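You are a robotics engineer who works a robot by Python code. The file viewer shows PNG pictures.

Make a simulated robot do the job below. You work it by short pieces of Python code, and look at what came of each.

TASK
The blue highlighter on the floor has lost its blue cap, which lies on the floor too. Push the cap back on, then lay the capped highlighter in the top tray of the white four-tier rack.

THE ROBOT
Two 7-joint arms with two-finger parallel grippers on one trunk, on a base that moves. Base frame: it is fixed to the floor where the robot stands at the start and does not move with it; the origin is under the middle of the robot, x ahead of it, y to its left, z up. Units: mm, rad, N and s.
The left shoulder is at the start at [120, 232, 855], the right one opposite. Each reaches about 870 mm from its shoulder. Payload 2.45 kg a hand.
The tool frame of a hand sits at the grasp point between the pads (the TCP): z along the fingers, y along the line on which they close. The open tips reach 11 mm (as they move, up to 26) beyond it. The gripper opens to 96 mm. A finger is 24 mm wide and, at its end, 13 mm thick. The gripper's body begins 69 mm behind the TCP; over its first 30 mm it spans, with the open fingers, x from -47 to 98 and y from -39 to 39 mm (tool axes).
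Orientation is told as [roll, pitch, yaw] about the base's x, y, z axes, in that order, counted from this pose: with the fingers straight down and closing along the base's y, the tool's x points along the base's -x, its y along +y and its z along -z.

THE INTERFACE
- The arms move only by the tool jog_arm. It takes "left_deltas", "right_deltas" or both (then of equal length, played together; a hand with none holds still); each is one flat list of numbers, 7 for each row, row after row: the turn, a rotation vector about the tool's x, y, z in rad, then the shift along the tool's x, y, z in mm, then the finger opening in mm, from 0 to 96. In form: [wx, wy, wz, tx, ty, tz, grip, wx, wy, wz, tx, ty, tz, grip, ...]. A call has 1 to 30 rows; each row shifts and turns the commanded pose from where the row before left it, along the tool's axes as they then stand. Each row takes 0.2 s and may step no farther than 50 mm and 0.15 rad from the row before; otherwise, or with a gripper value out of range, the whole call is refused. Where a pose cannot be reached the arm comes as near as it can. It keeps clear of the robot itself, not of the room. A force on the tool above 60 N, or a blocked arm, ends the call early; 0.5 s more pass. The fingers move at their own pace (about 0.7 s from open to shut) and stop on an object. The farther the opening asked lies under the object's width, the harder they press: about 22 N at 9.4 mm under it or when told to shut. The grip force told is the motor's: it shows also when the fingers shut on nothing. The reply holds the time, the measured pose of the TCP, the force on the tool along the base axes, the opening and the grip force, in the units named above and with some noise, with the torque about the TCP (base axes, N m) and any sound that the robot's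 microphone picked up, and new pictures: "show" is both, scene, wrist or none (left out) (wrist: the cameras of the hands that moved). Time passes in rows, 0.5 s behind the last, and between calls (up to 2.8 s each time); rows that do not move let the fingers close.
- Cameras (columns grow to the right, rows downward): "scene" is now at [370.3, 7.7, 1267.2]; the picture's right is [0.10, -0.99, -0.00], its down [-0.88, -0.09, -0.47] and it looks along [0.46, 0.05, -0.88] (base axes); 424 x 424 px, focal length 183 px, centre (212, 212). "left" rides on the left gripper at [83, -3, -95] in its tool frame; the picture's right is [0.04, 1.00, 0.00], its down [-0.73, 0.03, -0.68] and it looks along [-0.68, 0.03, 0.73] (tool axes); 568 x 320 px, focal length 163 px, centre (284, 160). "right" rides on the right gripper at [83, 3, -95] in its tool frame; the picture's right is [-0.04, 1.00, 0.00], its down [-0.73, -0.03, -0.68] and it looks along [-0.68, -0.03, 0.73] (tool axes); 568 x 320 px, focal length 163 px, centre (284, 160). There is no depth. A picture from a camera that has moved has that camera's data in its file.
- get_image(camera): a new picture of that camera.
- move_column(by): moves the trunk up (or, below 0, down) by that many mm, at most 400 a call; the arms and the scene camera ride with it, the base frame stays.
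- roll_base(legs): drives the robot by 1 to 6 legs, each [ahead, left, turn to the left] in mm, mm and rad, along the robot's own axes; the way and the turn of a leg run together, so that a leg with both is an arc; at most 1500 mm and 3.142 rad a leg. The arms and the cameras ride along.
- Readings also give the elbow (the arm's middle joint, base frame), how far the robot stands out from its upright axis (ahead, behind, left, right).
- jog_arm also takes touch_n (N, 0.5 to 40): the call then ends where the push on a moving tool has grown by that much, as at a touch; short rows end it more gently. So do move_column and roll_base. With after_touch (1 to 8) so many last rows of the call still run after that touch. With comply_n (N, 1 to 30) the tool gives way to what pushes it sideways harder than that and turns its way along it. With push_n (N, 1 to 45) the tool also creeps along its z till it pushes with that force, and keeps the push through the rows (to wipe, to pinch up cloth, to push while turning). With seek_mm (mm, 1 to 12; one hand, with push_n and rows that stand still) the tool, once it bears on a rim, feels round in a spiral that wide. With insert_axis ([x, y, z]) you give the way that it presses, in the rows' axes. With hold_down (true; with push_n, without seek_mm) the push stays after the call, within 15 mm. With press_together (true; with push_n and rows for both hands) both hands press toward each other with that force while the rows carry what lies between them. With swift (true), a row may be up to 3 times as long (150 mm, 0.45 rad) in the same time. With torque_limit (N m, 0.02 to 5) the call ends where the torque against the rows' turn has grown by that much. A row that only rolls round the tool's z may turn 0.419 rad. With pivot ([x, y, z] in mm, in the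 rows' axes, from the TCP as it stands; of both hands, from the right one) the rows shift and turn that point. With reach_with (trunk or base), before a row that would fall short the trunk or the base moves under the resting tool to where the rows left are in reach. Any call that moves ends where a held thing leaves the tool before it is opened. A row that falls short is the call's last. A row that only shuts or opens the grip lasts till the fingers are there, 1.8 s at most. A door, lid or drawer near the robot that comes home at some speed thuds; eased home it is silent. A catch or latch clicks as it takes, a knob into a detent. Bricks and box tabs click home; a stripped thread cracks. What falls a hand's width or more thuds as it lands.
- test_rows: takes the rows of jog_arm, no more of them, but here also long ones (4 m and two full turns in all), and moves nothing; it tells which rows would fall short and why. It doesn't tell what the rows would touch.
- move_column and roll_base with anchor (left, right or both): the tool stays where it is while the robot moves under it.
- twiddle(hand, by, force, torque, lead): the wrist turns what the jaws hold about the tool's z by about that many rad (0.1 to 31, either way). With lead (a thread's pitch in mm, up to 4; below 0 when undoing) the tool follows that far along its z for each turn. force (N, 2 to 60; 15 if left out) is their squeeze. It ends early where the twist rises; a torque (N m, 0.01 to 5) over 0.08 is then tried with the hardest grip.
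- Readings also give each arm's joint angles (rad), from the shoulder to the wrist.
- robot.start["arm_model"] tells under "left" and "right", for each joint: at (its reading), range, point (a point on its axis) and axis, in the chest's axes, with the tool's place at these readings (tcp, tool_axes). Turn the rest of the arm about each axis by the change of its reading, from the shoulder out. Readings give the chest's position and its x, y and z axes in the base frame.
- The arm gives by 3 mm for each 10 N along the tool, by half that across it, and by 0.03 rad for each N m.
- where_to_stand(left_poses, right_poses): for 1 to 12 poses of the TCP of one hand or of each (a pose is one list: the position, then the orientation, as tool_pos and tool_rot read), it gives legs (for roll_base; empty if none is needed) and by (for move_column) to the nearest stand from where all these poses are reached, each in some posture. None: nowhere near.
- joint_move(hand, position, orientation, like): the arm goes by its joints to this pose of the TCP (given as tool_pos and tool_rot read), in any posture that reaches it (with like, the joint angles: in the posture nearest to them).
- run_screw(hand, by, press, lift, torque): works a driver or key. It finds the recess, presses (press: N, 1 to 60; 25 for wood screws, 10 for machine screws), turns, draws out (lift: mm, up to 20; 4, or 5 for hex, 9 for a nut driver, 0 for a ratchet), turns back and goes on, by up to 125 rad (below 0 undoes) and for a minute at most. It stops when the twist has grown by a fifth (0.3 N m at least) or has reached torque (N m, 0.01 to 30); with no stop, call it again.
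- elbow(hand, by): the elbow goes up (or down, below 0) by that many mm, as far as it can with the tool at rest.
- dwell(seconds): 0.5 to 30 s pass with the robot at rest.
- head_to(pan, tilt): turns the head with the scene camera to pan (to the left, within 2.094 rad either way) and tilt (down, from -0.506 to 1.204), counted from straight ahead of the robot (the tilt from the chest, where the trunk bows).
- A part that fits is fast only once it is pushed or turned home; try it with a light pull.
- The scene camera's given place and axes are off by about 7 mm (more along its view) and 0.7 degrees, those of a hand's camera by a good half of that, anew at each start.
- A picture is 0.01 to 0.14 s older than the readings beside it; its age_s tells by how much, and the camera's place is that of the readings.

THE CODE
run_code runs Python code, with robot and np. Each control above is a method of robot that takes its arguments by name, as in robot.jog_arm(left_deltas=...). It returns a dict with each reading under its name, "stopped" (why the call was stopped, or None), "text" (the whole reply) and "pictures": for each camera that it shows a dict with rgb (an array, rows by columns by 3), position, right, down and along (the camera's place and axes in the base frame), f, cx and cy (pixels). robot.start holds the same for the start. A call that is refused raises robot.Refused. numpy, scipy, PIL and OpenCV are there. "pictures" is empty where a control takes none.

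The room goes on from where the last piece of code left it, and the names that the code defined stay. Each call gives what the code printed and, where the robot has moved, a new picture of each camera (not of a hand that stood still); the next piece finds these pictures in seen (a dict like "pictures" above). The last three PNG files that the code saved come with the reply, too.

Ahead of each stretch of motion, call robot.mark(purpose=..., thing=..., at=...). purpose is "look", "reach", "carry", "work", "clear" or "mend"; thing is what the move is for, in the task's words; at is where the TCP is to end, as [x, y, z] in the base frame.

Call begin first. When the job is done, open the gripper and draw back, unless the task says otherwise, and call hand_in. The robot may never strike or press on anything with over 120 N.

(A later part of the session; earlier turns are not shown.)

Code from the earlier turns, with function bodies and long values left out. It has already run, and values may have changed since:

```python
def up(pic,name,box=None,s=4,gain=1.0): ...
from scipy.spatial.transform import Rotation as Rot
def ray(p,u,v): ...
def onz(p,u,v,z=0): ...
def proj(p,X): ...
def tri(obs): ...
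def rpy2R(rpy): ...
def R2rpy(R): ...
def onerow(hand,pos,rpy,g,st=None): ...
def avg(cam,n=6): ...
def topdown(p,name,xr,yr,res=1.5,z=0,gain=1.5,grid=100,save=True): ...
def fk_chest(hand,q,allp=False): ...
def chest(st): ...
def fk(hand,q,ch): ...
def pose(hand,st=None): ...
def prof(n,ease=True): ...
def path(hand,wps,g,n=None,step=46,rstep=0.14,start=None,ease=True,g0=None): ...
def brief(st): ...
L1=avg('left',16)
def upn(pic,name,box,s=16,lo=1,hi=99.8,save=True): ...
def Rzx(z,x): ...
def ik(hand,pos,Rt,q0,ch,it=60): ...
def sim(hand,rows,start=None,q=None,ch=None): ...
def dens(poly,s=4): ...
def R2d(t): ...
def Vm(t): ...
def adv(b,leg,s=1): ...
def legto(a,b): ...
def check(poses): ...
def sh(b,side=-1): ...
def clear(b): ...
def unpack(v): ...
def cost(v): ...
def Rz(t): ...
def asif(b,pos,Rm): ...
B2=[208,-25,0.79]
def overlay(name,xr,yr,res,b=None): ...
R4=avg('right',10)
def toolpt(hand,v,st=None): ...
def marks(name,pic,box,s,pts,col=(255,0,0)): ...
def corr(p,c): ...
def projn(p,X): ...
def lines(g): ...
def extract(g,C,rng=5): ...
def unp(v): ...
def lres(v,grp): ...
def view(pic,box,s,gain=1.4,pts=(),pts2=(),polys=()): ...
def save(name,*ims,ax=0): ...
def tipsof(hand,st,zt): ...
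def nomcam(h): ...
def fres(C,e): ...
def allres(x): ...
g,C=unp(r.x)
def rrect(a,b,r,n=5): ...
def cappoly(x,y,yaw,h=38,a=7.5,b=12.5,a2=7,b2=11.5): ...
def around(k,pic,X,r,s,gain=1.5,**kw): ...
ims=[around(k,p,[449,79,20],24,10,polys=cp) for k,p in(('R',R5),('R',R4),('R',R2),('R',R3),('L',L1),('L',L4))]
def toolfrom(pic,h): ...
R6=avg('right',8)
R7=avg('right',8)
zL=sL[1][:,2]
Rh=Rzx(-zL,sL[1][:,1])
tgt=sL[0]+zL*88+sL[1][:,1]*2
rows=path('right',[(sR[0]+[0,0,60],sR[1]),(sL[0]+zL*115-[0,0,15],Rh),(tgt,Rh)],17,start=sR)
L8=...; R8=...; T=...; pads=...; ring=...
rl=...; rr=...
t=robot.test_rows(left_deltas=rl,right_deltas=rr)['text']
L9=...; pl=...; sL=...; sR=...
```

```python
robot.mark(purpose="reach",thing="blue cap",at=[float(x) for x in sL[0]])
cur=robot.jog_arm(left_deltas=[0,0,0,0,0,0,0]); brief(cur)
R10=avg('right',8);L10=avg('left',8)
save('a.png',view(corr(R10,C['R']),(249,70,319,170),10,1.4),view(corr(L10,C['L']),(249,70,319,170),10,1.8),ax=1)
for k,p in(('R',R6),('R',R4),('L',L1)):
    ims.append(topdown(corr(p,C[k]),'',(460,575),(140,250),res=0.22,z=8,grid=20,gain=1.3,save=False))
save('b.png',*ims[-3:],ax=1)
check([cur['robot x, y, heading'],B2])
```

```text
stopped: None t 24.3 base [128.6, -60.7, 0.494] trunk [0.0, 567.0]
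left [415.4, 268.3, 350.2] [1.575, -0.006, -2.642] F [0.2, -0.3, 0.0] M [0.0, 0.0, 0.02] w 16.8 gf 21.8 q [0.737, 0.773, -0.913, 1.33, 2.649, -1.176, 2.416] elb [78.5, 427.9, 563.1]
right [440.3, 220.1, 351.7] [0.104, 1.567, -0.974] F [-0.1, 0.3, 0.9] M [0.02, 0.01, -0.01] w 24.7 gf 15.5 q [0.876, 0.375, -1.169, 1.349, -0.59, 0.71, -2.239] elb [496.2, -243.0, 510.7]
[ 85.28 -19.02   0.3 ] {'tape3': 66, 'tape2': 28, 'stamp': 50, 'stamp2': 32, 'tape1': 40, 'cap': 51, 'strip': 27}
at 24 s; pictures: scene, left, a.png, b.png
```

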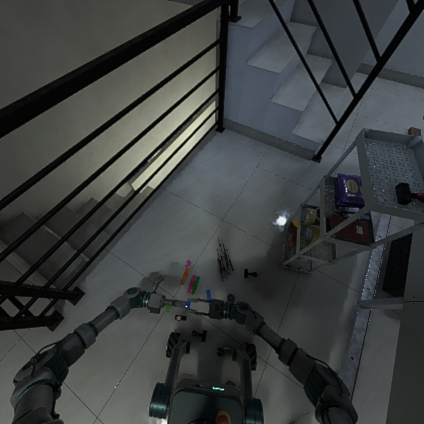

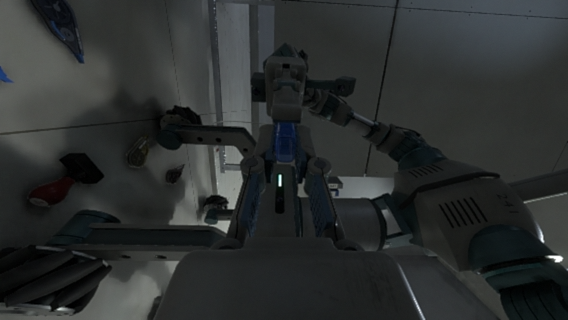

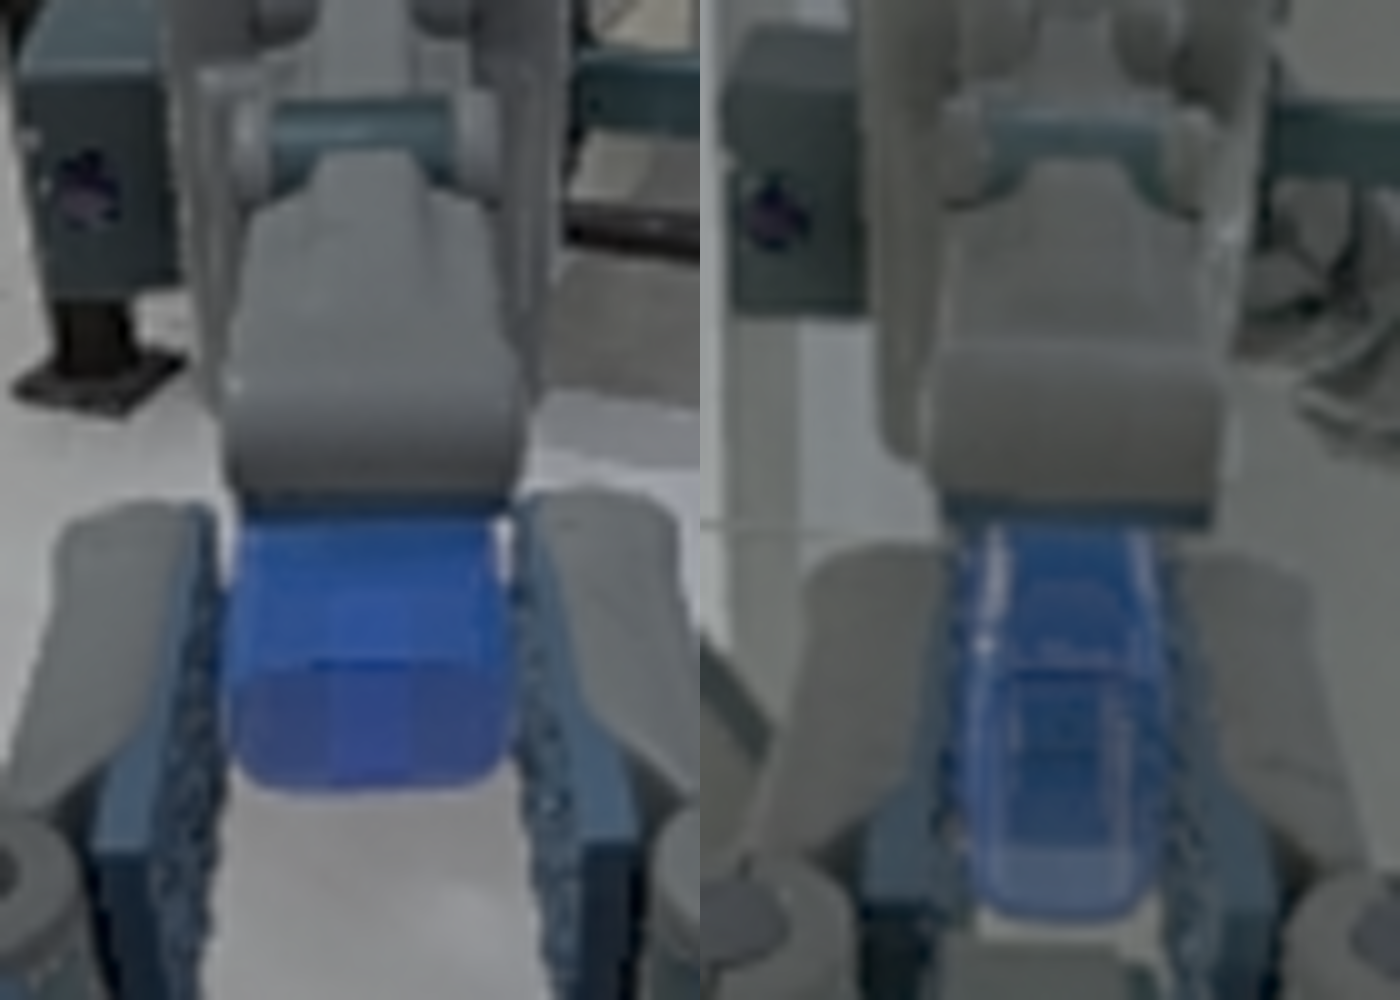

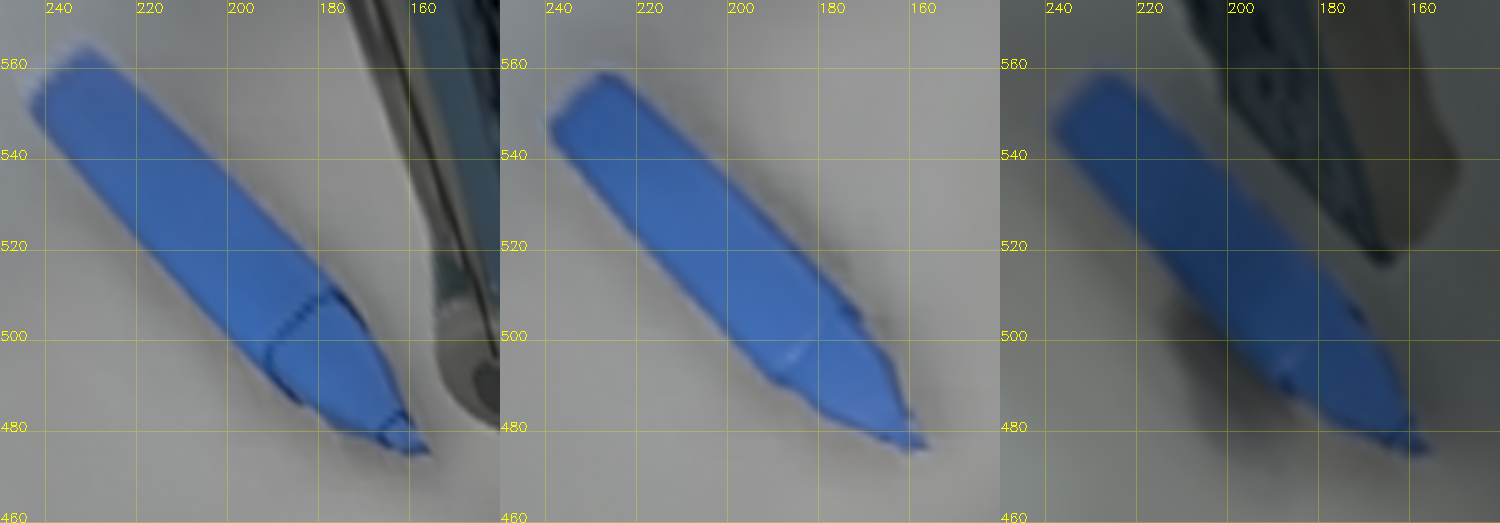

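```python
sR=toolfrom(R10,'R')
Rg=rpy2R([0,-0.16,0.774]);G=np.array([522.2,202.6,8.0])
gp=G-Rg[:,2]*21.5
pre=asif(B2,gp-Rg[:,2]*75,Rg)
rows=[0,0,0,0,0,0,42]+path('right',[(sR[0]-sR[1][:,2]*55,sR[1]),pre],48,start=sR)
t=robot.test_rows(right_deltas=rows+path('right',[asif(B2,gp,Rg)],48,start=pre))['text'];print(gp,t)
if t.startswith('every'):
    robot.mark(purpose="reach",thing="blue highlighter",at=[float(x) for x in gp])
    cur=robot.jog_arm(right_deltas=rows); brief(cur)
    L11=avg('left',8)
    save('a.png',view(corr(L10,C['L']),(249,85,319,185),10,1.8),view(corr(L11,C['L']),(249,85,319,185),10,1.8),ax=1)
    if cur['stopped'] is None and cur['left_gripper_width']>14:
        cur=robot.roll_base(legs=[legto(cur['robot x, y, heading'],B2)]); brief(cur)
        L12=avg('left',8);R12=avg('right',8)
        topdown(corr(L12,C['L']),'b.png',(-150,650),(-550,400),res=0.9,z=5,grid=100,gain=1.7);overlay('b.png',(-150,650),(-550,400),0.9)
        topdown(corr(R12,C['R']),'c.png',(440,600),(120,280),res=0.2,z=8,grid=20,gain=1.3)
```

```text
[519.75  200.206  29.225] every row is in reach
stopped: None t 29.0 base [128.6, -60.7, 0.494] trunk [0.0, 567.0]
left [415.5, 268.4, 350.5] [1.575, -0.004, -2.642] F [0.4, 0.0, -0.1] M [-0.04, -0.01, 0.01] w 16.8 gf 22.3 q [0.737, 0.773, -0.913, 1.33, 2.649, -1.178, 2.416] elb [76.6, 429.0, 564.8]
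right [479.8, 57.9, 103.6] [-0.002, -0.157, 0.473] F [-0.6, -0.2, -0.5] M [0.01, 0.03, -0.04] w 48.0 gf 0.0 q [1.258, 0.208, -2.103, 1.223, -2.688, 0.841, -1.311] elb [553.1, -147.1, 544.7]
stopped: None t 30.4 base [206.0, -26.3, 0.796] trunk [0.0, 566.0]
left [386.2, 374.7, 350.5] [1.576, -0.003, -2.342] F [0.6, -0.1, 0.1] M [0.02, -0.01, 0.01] w 16.8 gf 21.7 q [0.737, 0.771, -0.913, 1.33, 2.649, -1.176, 2.416] elb [13.9, 429.8, 566.2]
right [509.1, 193.9, 103.0] [0.001, -0.158, 0.775] F [-0.1, 0.1, -0.4] M [0.0, 0.05, 0.03] w 48.0 gf 0.0 q [1.258, 0.208, -2.101, 1.225, -2.686, 0.843, -1.312] elb [638.4, 18.8, 547.3]
at 30 s; pictures: scene, right, left, a.png, b.png, c.png
```

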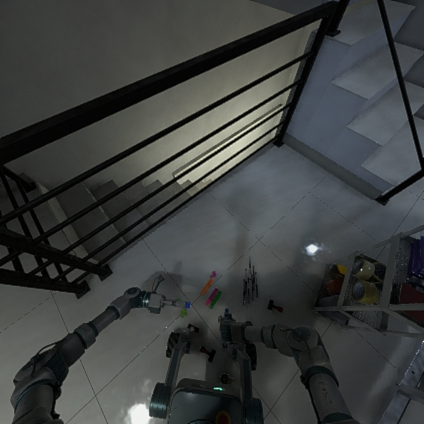

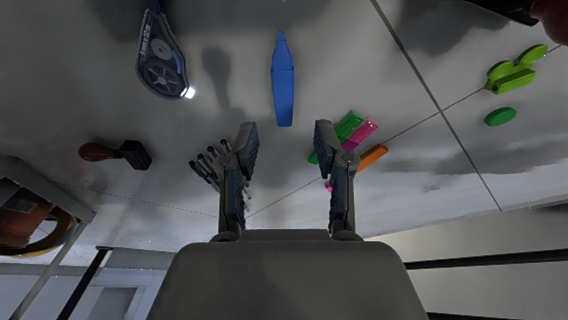

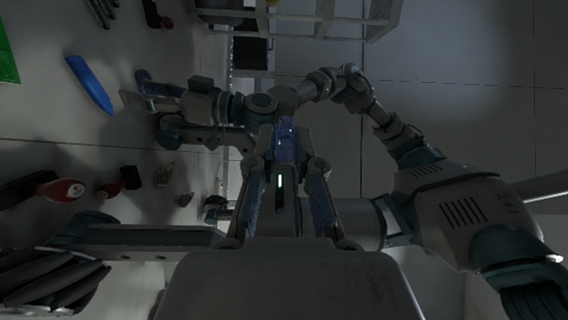

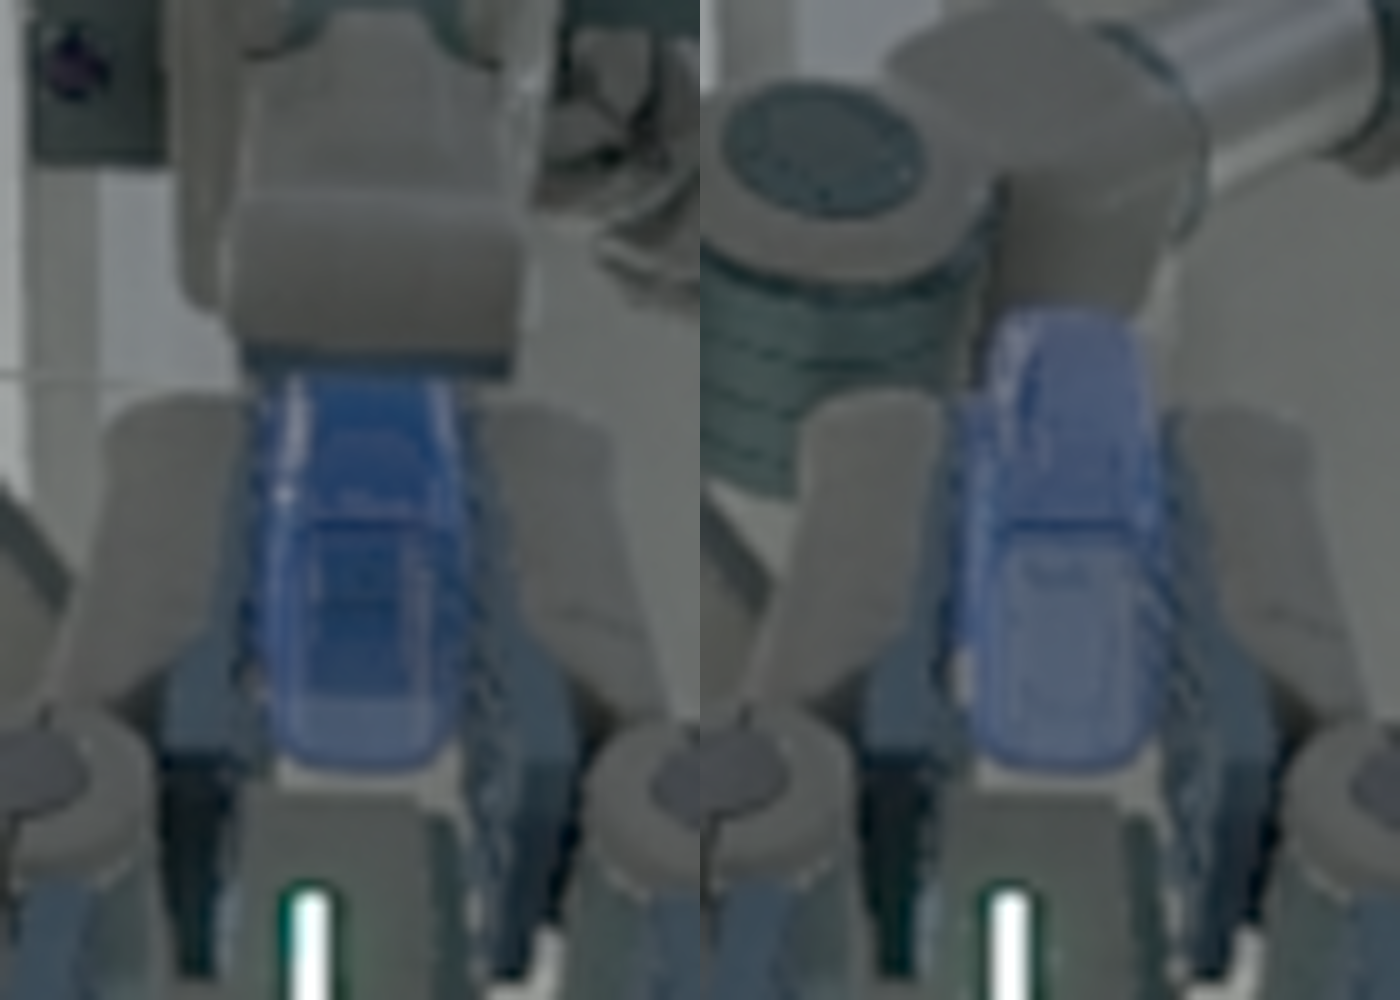

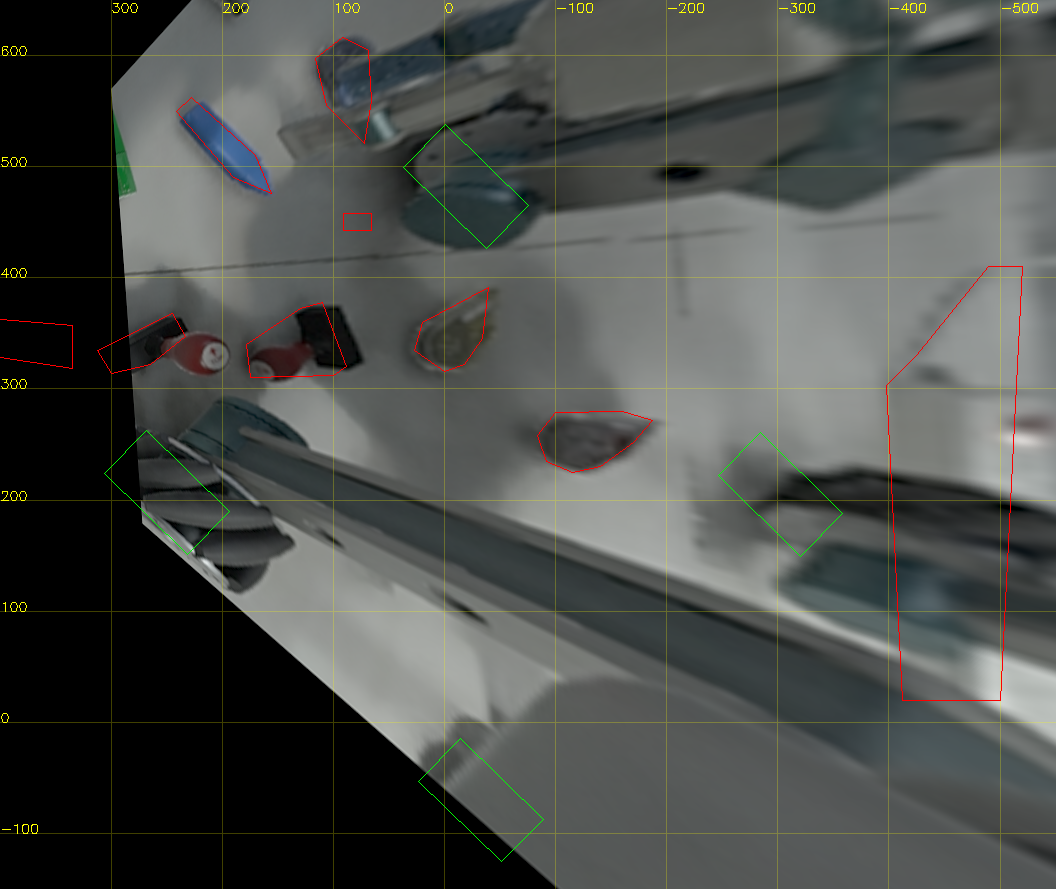

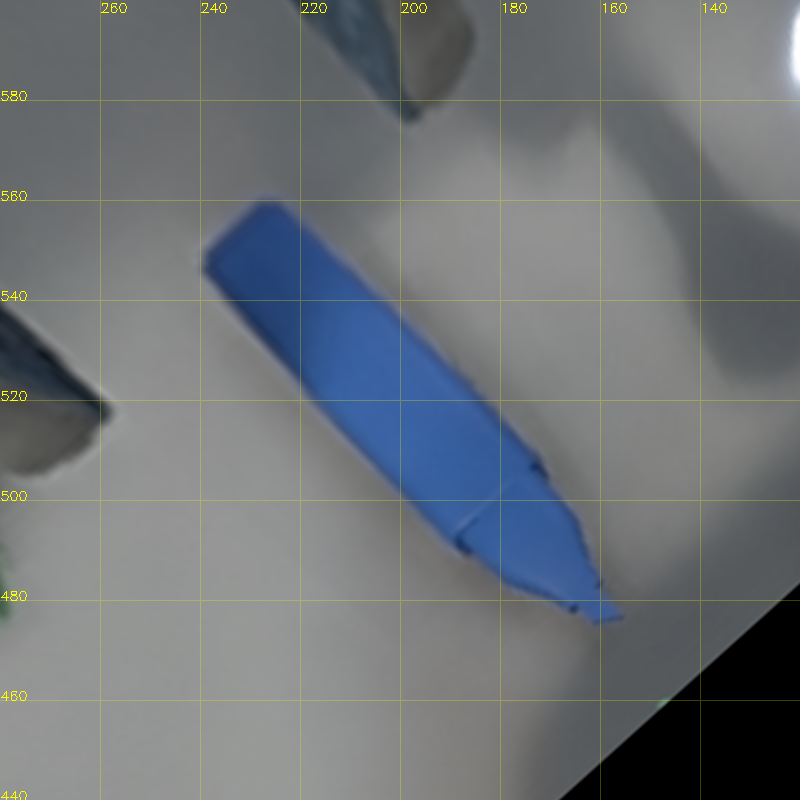

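```python
sR=toolfrom(R12,'R');print(sR[0],R2rpy(sR[1]))
Rg=rpy2R([0,-0.16,0.772]);G=np.array([521.2,201.6,8.0]);gp=G-Rg[:,2]*21.3
rows=path('right',[(gp,Rg)],40,start=sR,n=5)
t=robot.test_rows(right_deltas=rows)['text'];print(gp,t)
if t.startswith('every'):
    cur=robot.jog_arm(right_deltas=rows); brief(cur)
    R13=avg('right',8);L13=avg('left',8);sR=toolfrom(R13,'R');print(sR[0],R2rpy(sR[1]))
    save('a.png',view(corr(R13,C['R']),(234,20,334,180),6,1.4,pts=[[499,180,8],G,[553,232.5,8]]),view(corr(L13,C['L']),(30,10,170,170),6,1.8),ax=1)
```

```text
[510.103 194.828 104.55 ] [ 0.    -0.158  0.775]
[518.769 199.233  29.028] every row is in reach
stopped: None t 31.8 base [205.8, -26.4, 0.796] trunk [0.0, 566.0]
left [386.4, 374.6, 350.2] [1.573, -0.003, -2.345] F [-0.2, -0.3, 0.3] M [0.0, 0.05, 0.0] w 16.8 gf 22.0 q [0.737, 0.771, -0.913, 1.33, 2.649, -1.176, 2.416] elb [15.8, 427.6, 564.8]
right [516.8, 199.0, 27.9] [-0.001, -0.156, 0.776] F [0.3, 0.5, -0.1] M [-0.03, 0.04, 0.02] w 40.1 gf 0.0 q [1.091, -0.005, -2.112, 0.625, -2.531, 0.532, -1.524] elb [553.2, 37.8, 512.6]
[518.972 200.3    27.767] [-0.002 -0.155  0.773]
at 32 s; pictures: scene, right, a.png
```

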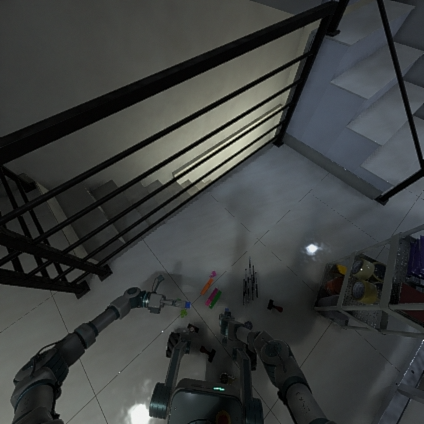

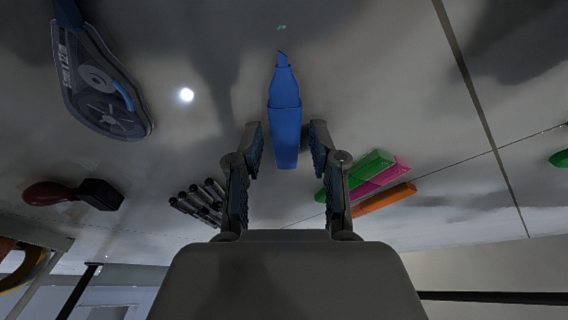

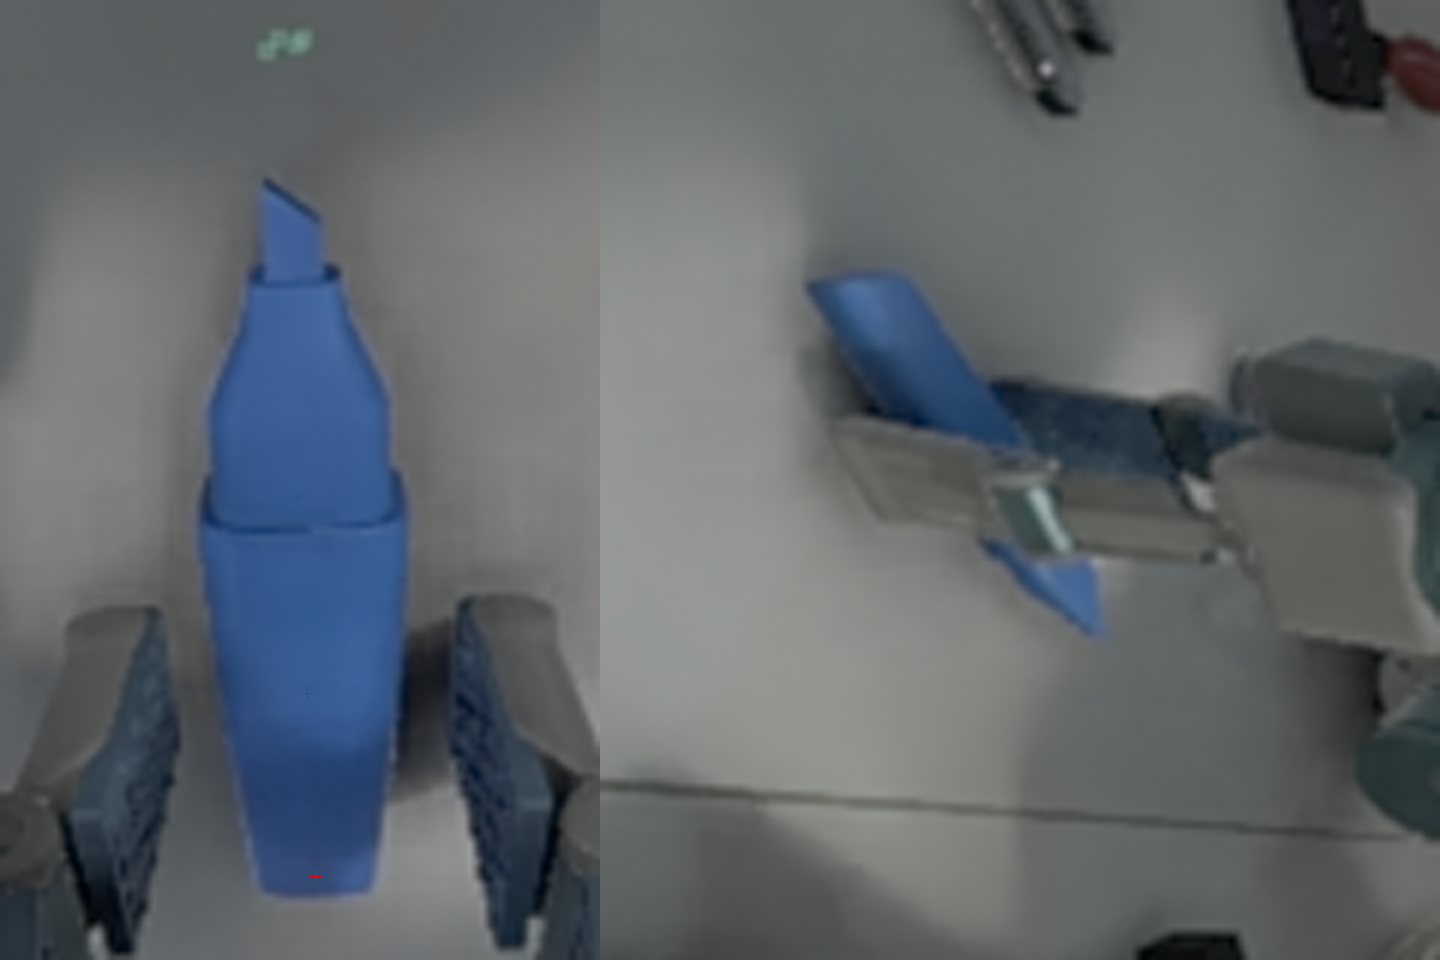

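```python
cur=robot.jog_arm(right_deltas=[0,0,0,0,0,0,0]); brief(cur)
R14=avg('right',8);L14=avg('left',8);sR=toolfrom(R14,'R');sL=toolfrom(L14,'L');print(sR[0],R2rpy(sR[1]))
sRg=sR
def camT(h,pic):
    q=corr(nomcam(h),C[h]);q['rgb']=pic['rgb'];return q
# highlighter frame in the right tool frame: axis toward nib, wide dir, up
upv=sR[1].T@[0,0,1];a=np.arctan2(-upv[0],-upv[2]);print('lean',a)
hax=np.array([np.cos(a),0,-np.sin(a)]);hup=np.array([-np.sin(a),0,-np.cos(a)])
hs=sR[1].T@(np.array([499,180,7.5])-sR[0]);hs[1]=0;print(hs)
def hring(t,wd,th,r=None):
    q=rrect(wd/2,th/2,r or min(4,th/2.2));return hs+hax*t+q[:,:1]*np.array([0,1,0])+q[:,1:]*hup
hp=lambda:[hring(0,24.5,14.5),hring(25,9,5.5),hring(-74,19,10)]
save('a.png',view(camT('R',R14),(244,35,324,180),7,1.4,polys=hp()),view(camT('L',L14),(244,60,324,205),7,1.8,polys=[ring(6.5,12.3,7.5,0,0.3),ring(42,12.3,7.5,0,0.3)]),ax=1)
def mate(gap,sL,mouth=np.array([0,0.3,42.])):
    A=np.column_stack([hax,hup,np.cross(hax,hup)]);B=np.column_stack([-sL[1][:,2],sL[1][:,1],np.cross(-sL[1][:,2],sL[1][:,1])])
    Rm=B@A.T; return sL[0]+sL[1]@(mouth+[0,0,gap])-Rm@hs,Rm
m=mate(80,sL)
rows=path('right',[(sR[0]+[0,0,70],sR[1]),(m[0]-[0,0,20],m[1]),mate(45,sL),mate(-6,sL)],0,start=sR)
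print(mate(45,sL)[0],len(rows)//7,sim('right',rows),robot.test_rows(right_deltas=rows)['text'])
```

```text
stopped: None t 32.3 base [205.8, -26.4, 0.796] trunk [0.0, 566.0]
left [386.3, 374.4, 350.2] [1.573, -0.005, -2.345] F [-0.1, 0.1, -0.2] M [0.04, -0.01, -0.01] w 16.8 gf 21.6 q [0.737, 0.771, -0.913, 1.33, 2.649, -1.176, 2.416] elb [17.4, 427.5, 567.5]
right [517.8, 199.0, 28.1] [-0.002, -0.162, 0.774] F [0.2, -0.1, 4.9] M [0.0, 0.01, 0.0] w 25.0 gf 22.2 q [1.093, -0.002, -2.112, 0.635, -2.553, 0.538, -1.503] elb [556.8, 34.1, 515.5]
[518.326 199.569  27.623] [-0.001 -0.164  0.775]
lean 0.16406492758396107
[30.416  0.    15.362]
[465.765 294.346 371.131] 17 (array([ 1.727, -0.074, -1.892,  1.545, -1.974,  1.464,  0.173]), np.float64(5.468120439781423e-13)) every row is in reach
at 32 s; pictures: scene, right, a.png
```

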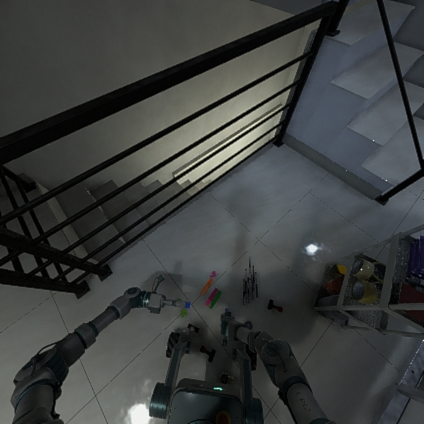

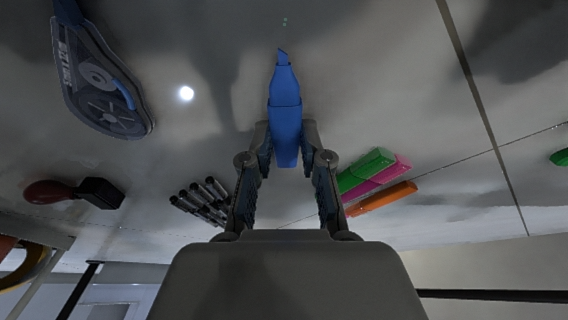

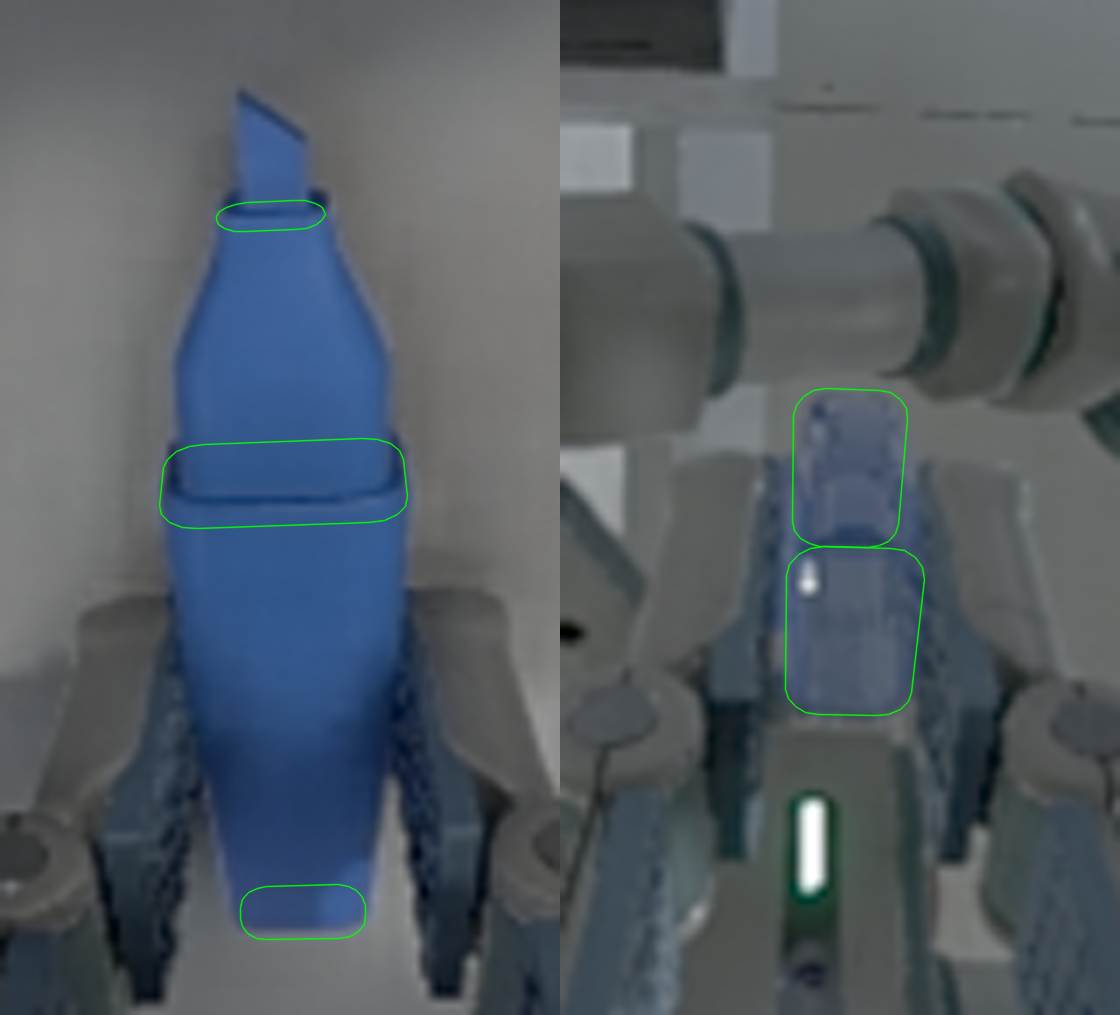

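```python
m=mate(100,sL)
rows=path('right',[(sR[0]+[0,0,70],sR[1]),(m[0]-[0,0,30],m[1]),mate(62,sL),mate(42,sL)],0,start=sR)
def trace(rows,start):
    p,Rm=start;out=[]
    for r in np.reshape(rows,(-1,7)):
        for s in(0.33,0.66,1): out.append((p+Rm@r[3:6]*s,Rm@Rot.from_rotvec(r[:3]*s).as_matrix()))
        p,Rm=out[-1]
    return out
capP=T(sL,[[0,0,42],[0,0,20],[0,0,0]])
dmin=min(np.linalg.norm(T(s,[[83,3,-95],[60,0,-105],[35,0,-85]])[:,None]-capP[None],axis=2).min() for s in trace(rows,sR))
t=robot.test_rows(right_deltas=rows)['text'];print(dmin,t)
if t.startswith('every') and dmin>45:
    robot.mark(purpose="carry",thing="blue highlighter",at=[float(x) for x in mate(42,sL)[0]])
    cur=robot.jog_arm(right_deltas=rows); brief(cur)
    R15=avg('right',10);L15=avg('left',10);sR=toolfrom(R15,'R');sL=toolfrom(L15,'L')
    def toL(P): return (T(sR,P)-sL[0])@sL[1]
    def toR(P): return (T(sL,P)-sR[0])@sR[1]
    print(toL([hs,hs+hax*33]),sL[1].T@sR[1]@hup)
    cr=lambda:[ring(6.5,12.3,7.5,0,0.3),ring(41.5,12.3,7.5,0,0.3)]
    save('a.png',view(camT('R',R15),(244,0,324,180),6,1.4),view(camT('R',R15),(244,0,324,180),6,1.4,polys=hp()+[toR(x) for x in cr()]),ax=1)
    save('b.png',view(camT('L',L15),(254,70,314,170),11,1.8),view(camT('L',L15),(254,70,314,170),11,1.8,polys=cr()+[toL(x) for x in hp()]),ax=1)
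```

```text
57.037835177346864 every row is in reach
stopped: None t 36.0 base [205.8, -26.4, 0.796] trunk [0.0, 566.0]
left [386.5, 374.4, 350.1] [1.573, -0.005, -2.345] F [0.0, 0.2, -0.1] M [0.0, -0.03, 0.0] w 16.8 gf 21.6 q [0.737, 0.771, -0.913, 1.332, 2.649, -1.176, 2.416] elb [12.9, 425.8, 564.0]
right [464.9, 298.1, 372.2] [-0.007, -0.166, -0.772] F [0.7, 0.3, 0.1] M [0.03, 0.01, -0.01] w 25.0 gf 21.2 q [1.435, 0.122, -1.571, 1.717, -2.29, 1.751, 0.019] elb [655.0, 84.1, 593.4]
[[ 2.252  2.228 84.854]
 [ 2.2    2.314 51.854]] [0.002 1.    0.003]
at 36 s; pictures: scene, right, a.png, b.png
```

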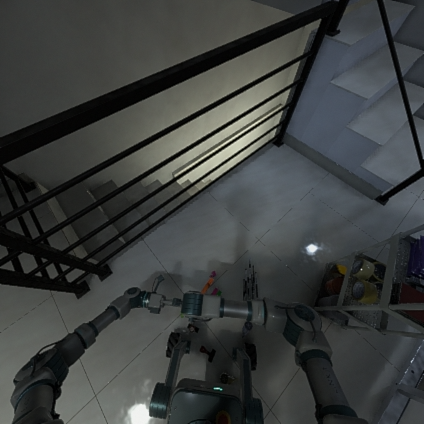

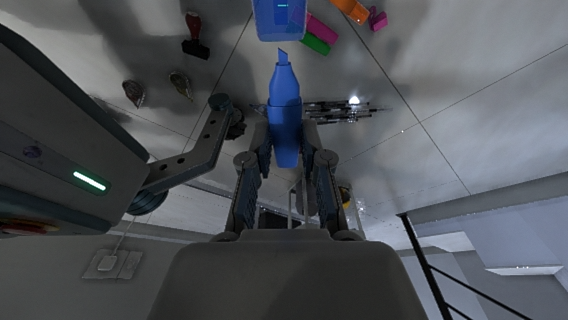

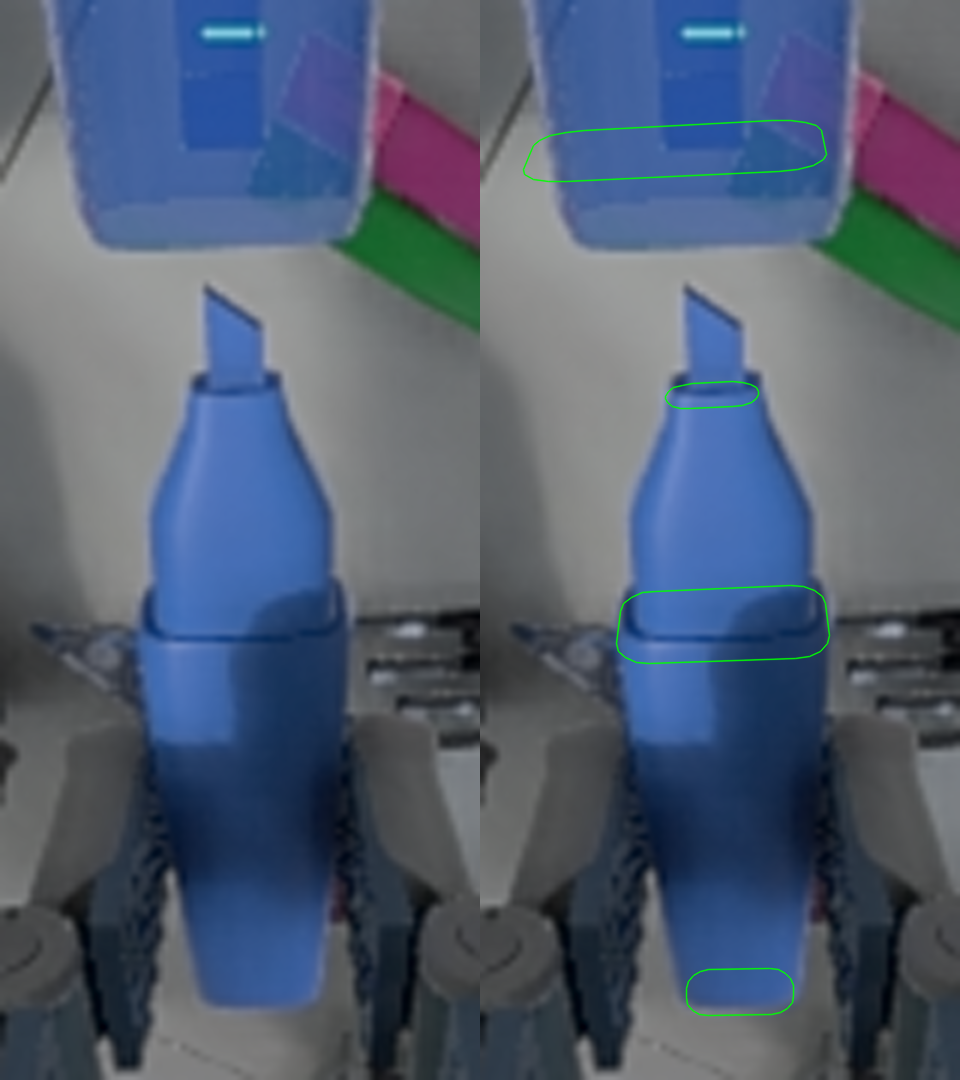

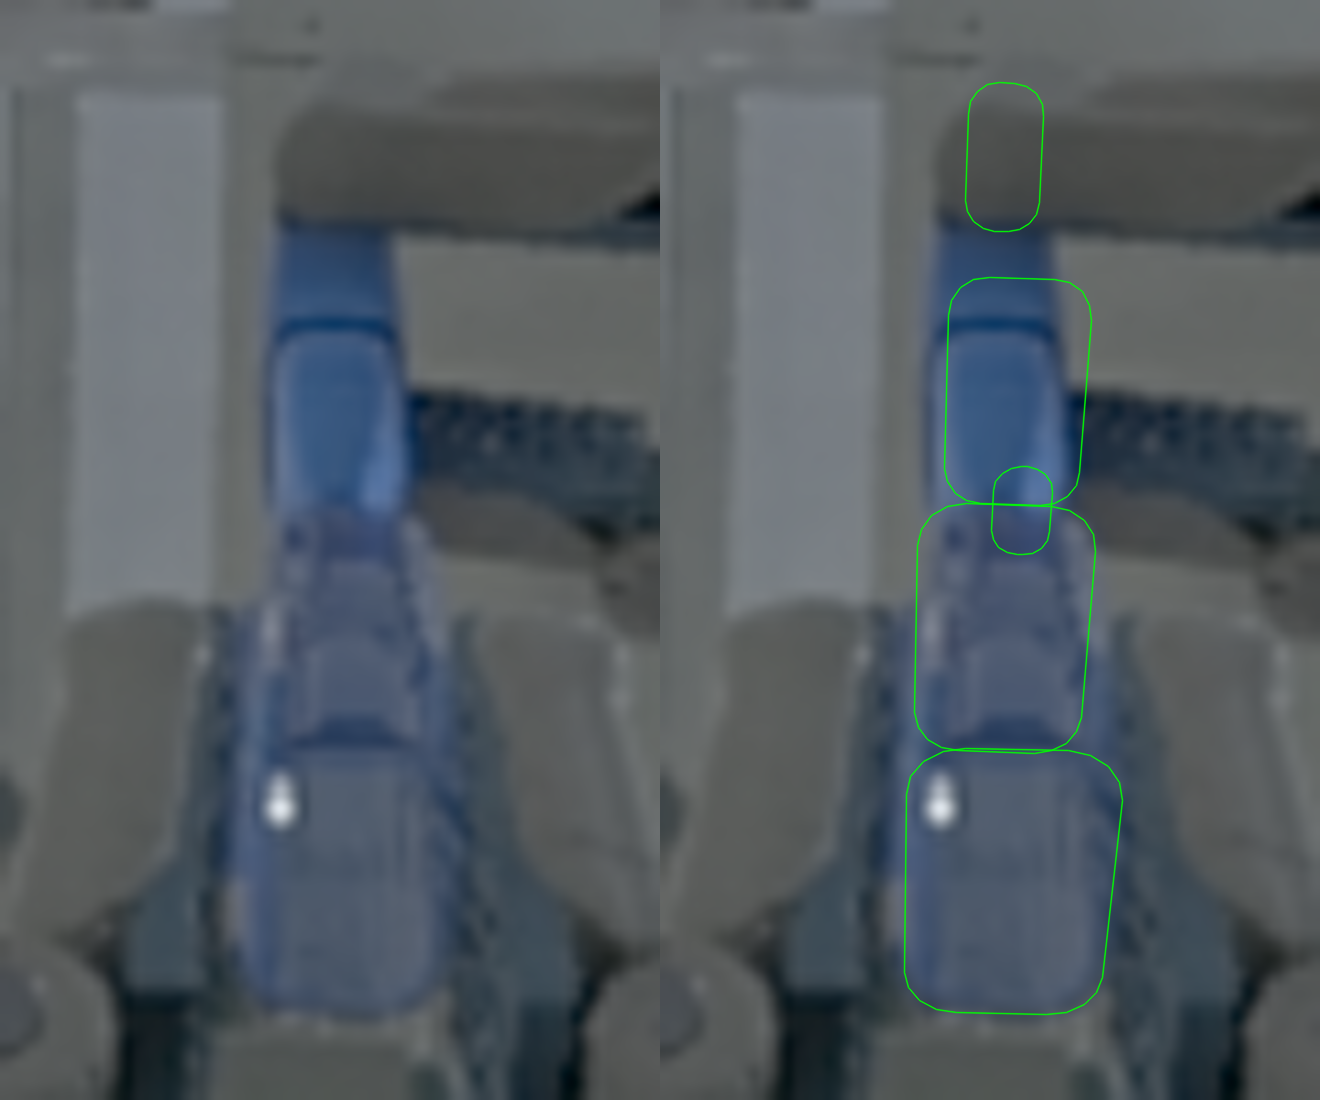

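```python
robot.mark(purpose="work",thing="blue cap",at=[float(x) for x in sR[0]+sR[1]@hax*37])
rows=[0,0,0]+list(hax*6+np.array([0,-0.65,0])+hup*0.4)+[0]
for d in(5,5,5,3): rows+=[0,0,0]+list(hax*d)+[0]
cur=robot.jog_arm(right_deltas=[float(x) for x in rows],touch_n=4); brief(cur)
def look(n=8):
    global Rp,Lp,sR,sL
    Rp=avg('right',n);Lp=avg('left',n);sR=toolfrom(Rp,'R');sL=toolfrom(Lp,'L')
    print('shoulder in L',toL([hs]),'F_R in L',sL[1].T@cur['right_wrist_force'],'F_L in L',sL[1].T@cur['left_wrist_force'])
    save('a.png',view(camT('R',Rp),(244,0,324,150),8,1.4),view(camT('L',Lp),(254,70,314,170),12,1.8),ax=1)
look()
```

```text
stopped: stopped in row 3 (right hand): the force on the tool changed by as much as was asked; the commanded pose now lies on the row's line, as far along as the tool got t 37.2 base [205.8, -26.4, 0.796] trunk [0.0, 566.0]
left [384.6, 374.8, 350.4] [1.573, -0.005, -2.345] F [-0.7, 0.3, -0.3] M [0.0, -0.04, -0.02] w 16.8 gf 21.8 q [0.737, 0.773, -0.913, 1.328, 2.649, -1.18, 2.414] elb [12.9, 425.8, 564.0]
right [459.6, 299.3, 372.7] [-0.007, -0.166, -0.772] F [0.6, -0.4, 0.1] M [-0.05, 0.0, 0.01] w 25.0 gf 21.9 q [1.435, 0.105, -1.573, 1.703, -2.29, 1.752, 0.021] elb [650.7, 88.1, 594.6]
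shoulder in L [[-0.987  1.543 77.127]] F_R in L [0.133 0.097 0.709] F_L in L [-0.274 -0.298 -0.712]
at 37 s; pictures: scene, right, a.png
```

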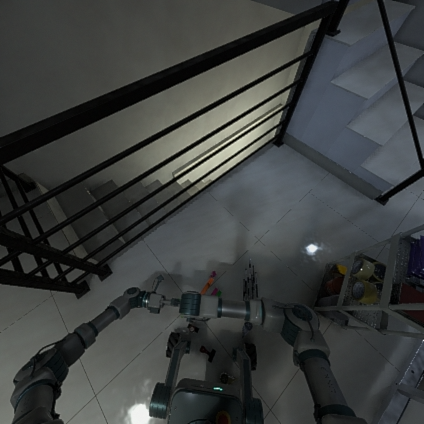

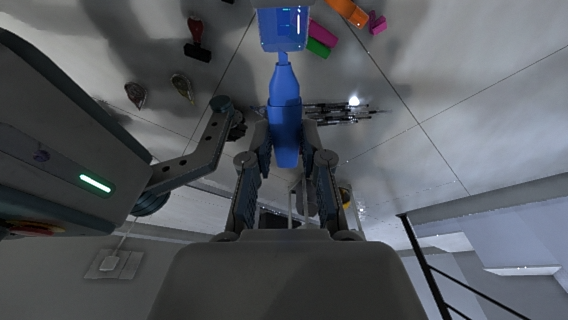

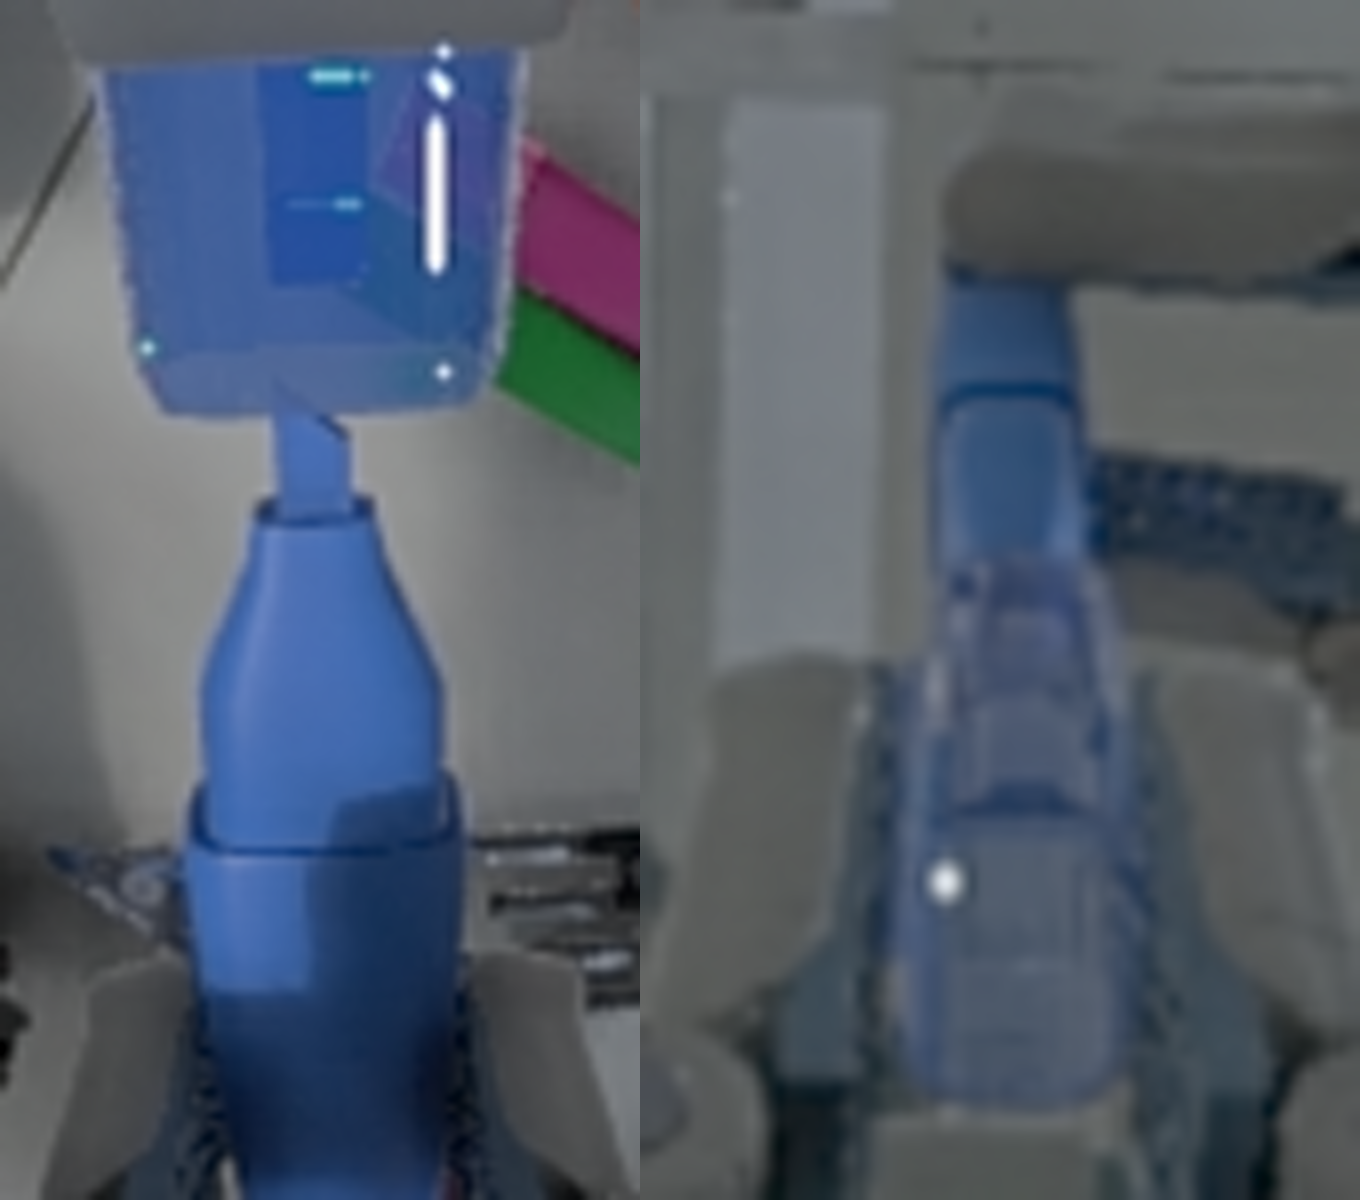

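```python
save('a.png',upn(L8,'',(267,98,303,144),20,save=False),upn(L9,'',(267,120,303,166),20,save=False),ax=1)
save('b.png',upn(R8,'',(267,108,305,154),19,save=False),upn(L11,'',(267,113,305,159),19,save=False),ax=1)
save('c.png',upn(R7,'',(430,130,540,215),12,save=False))
```

```text
at 37 s; pictures: a.png, b.png, c.png
```

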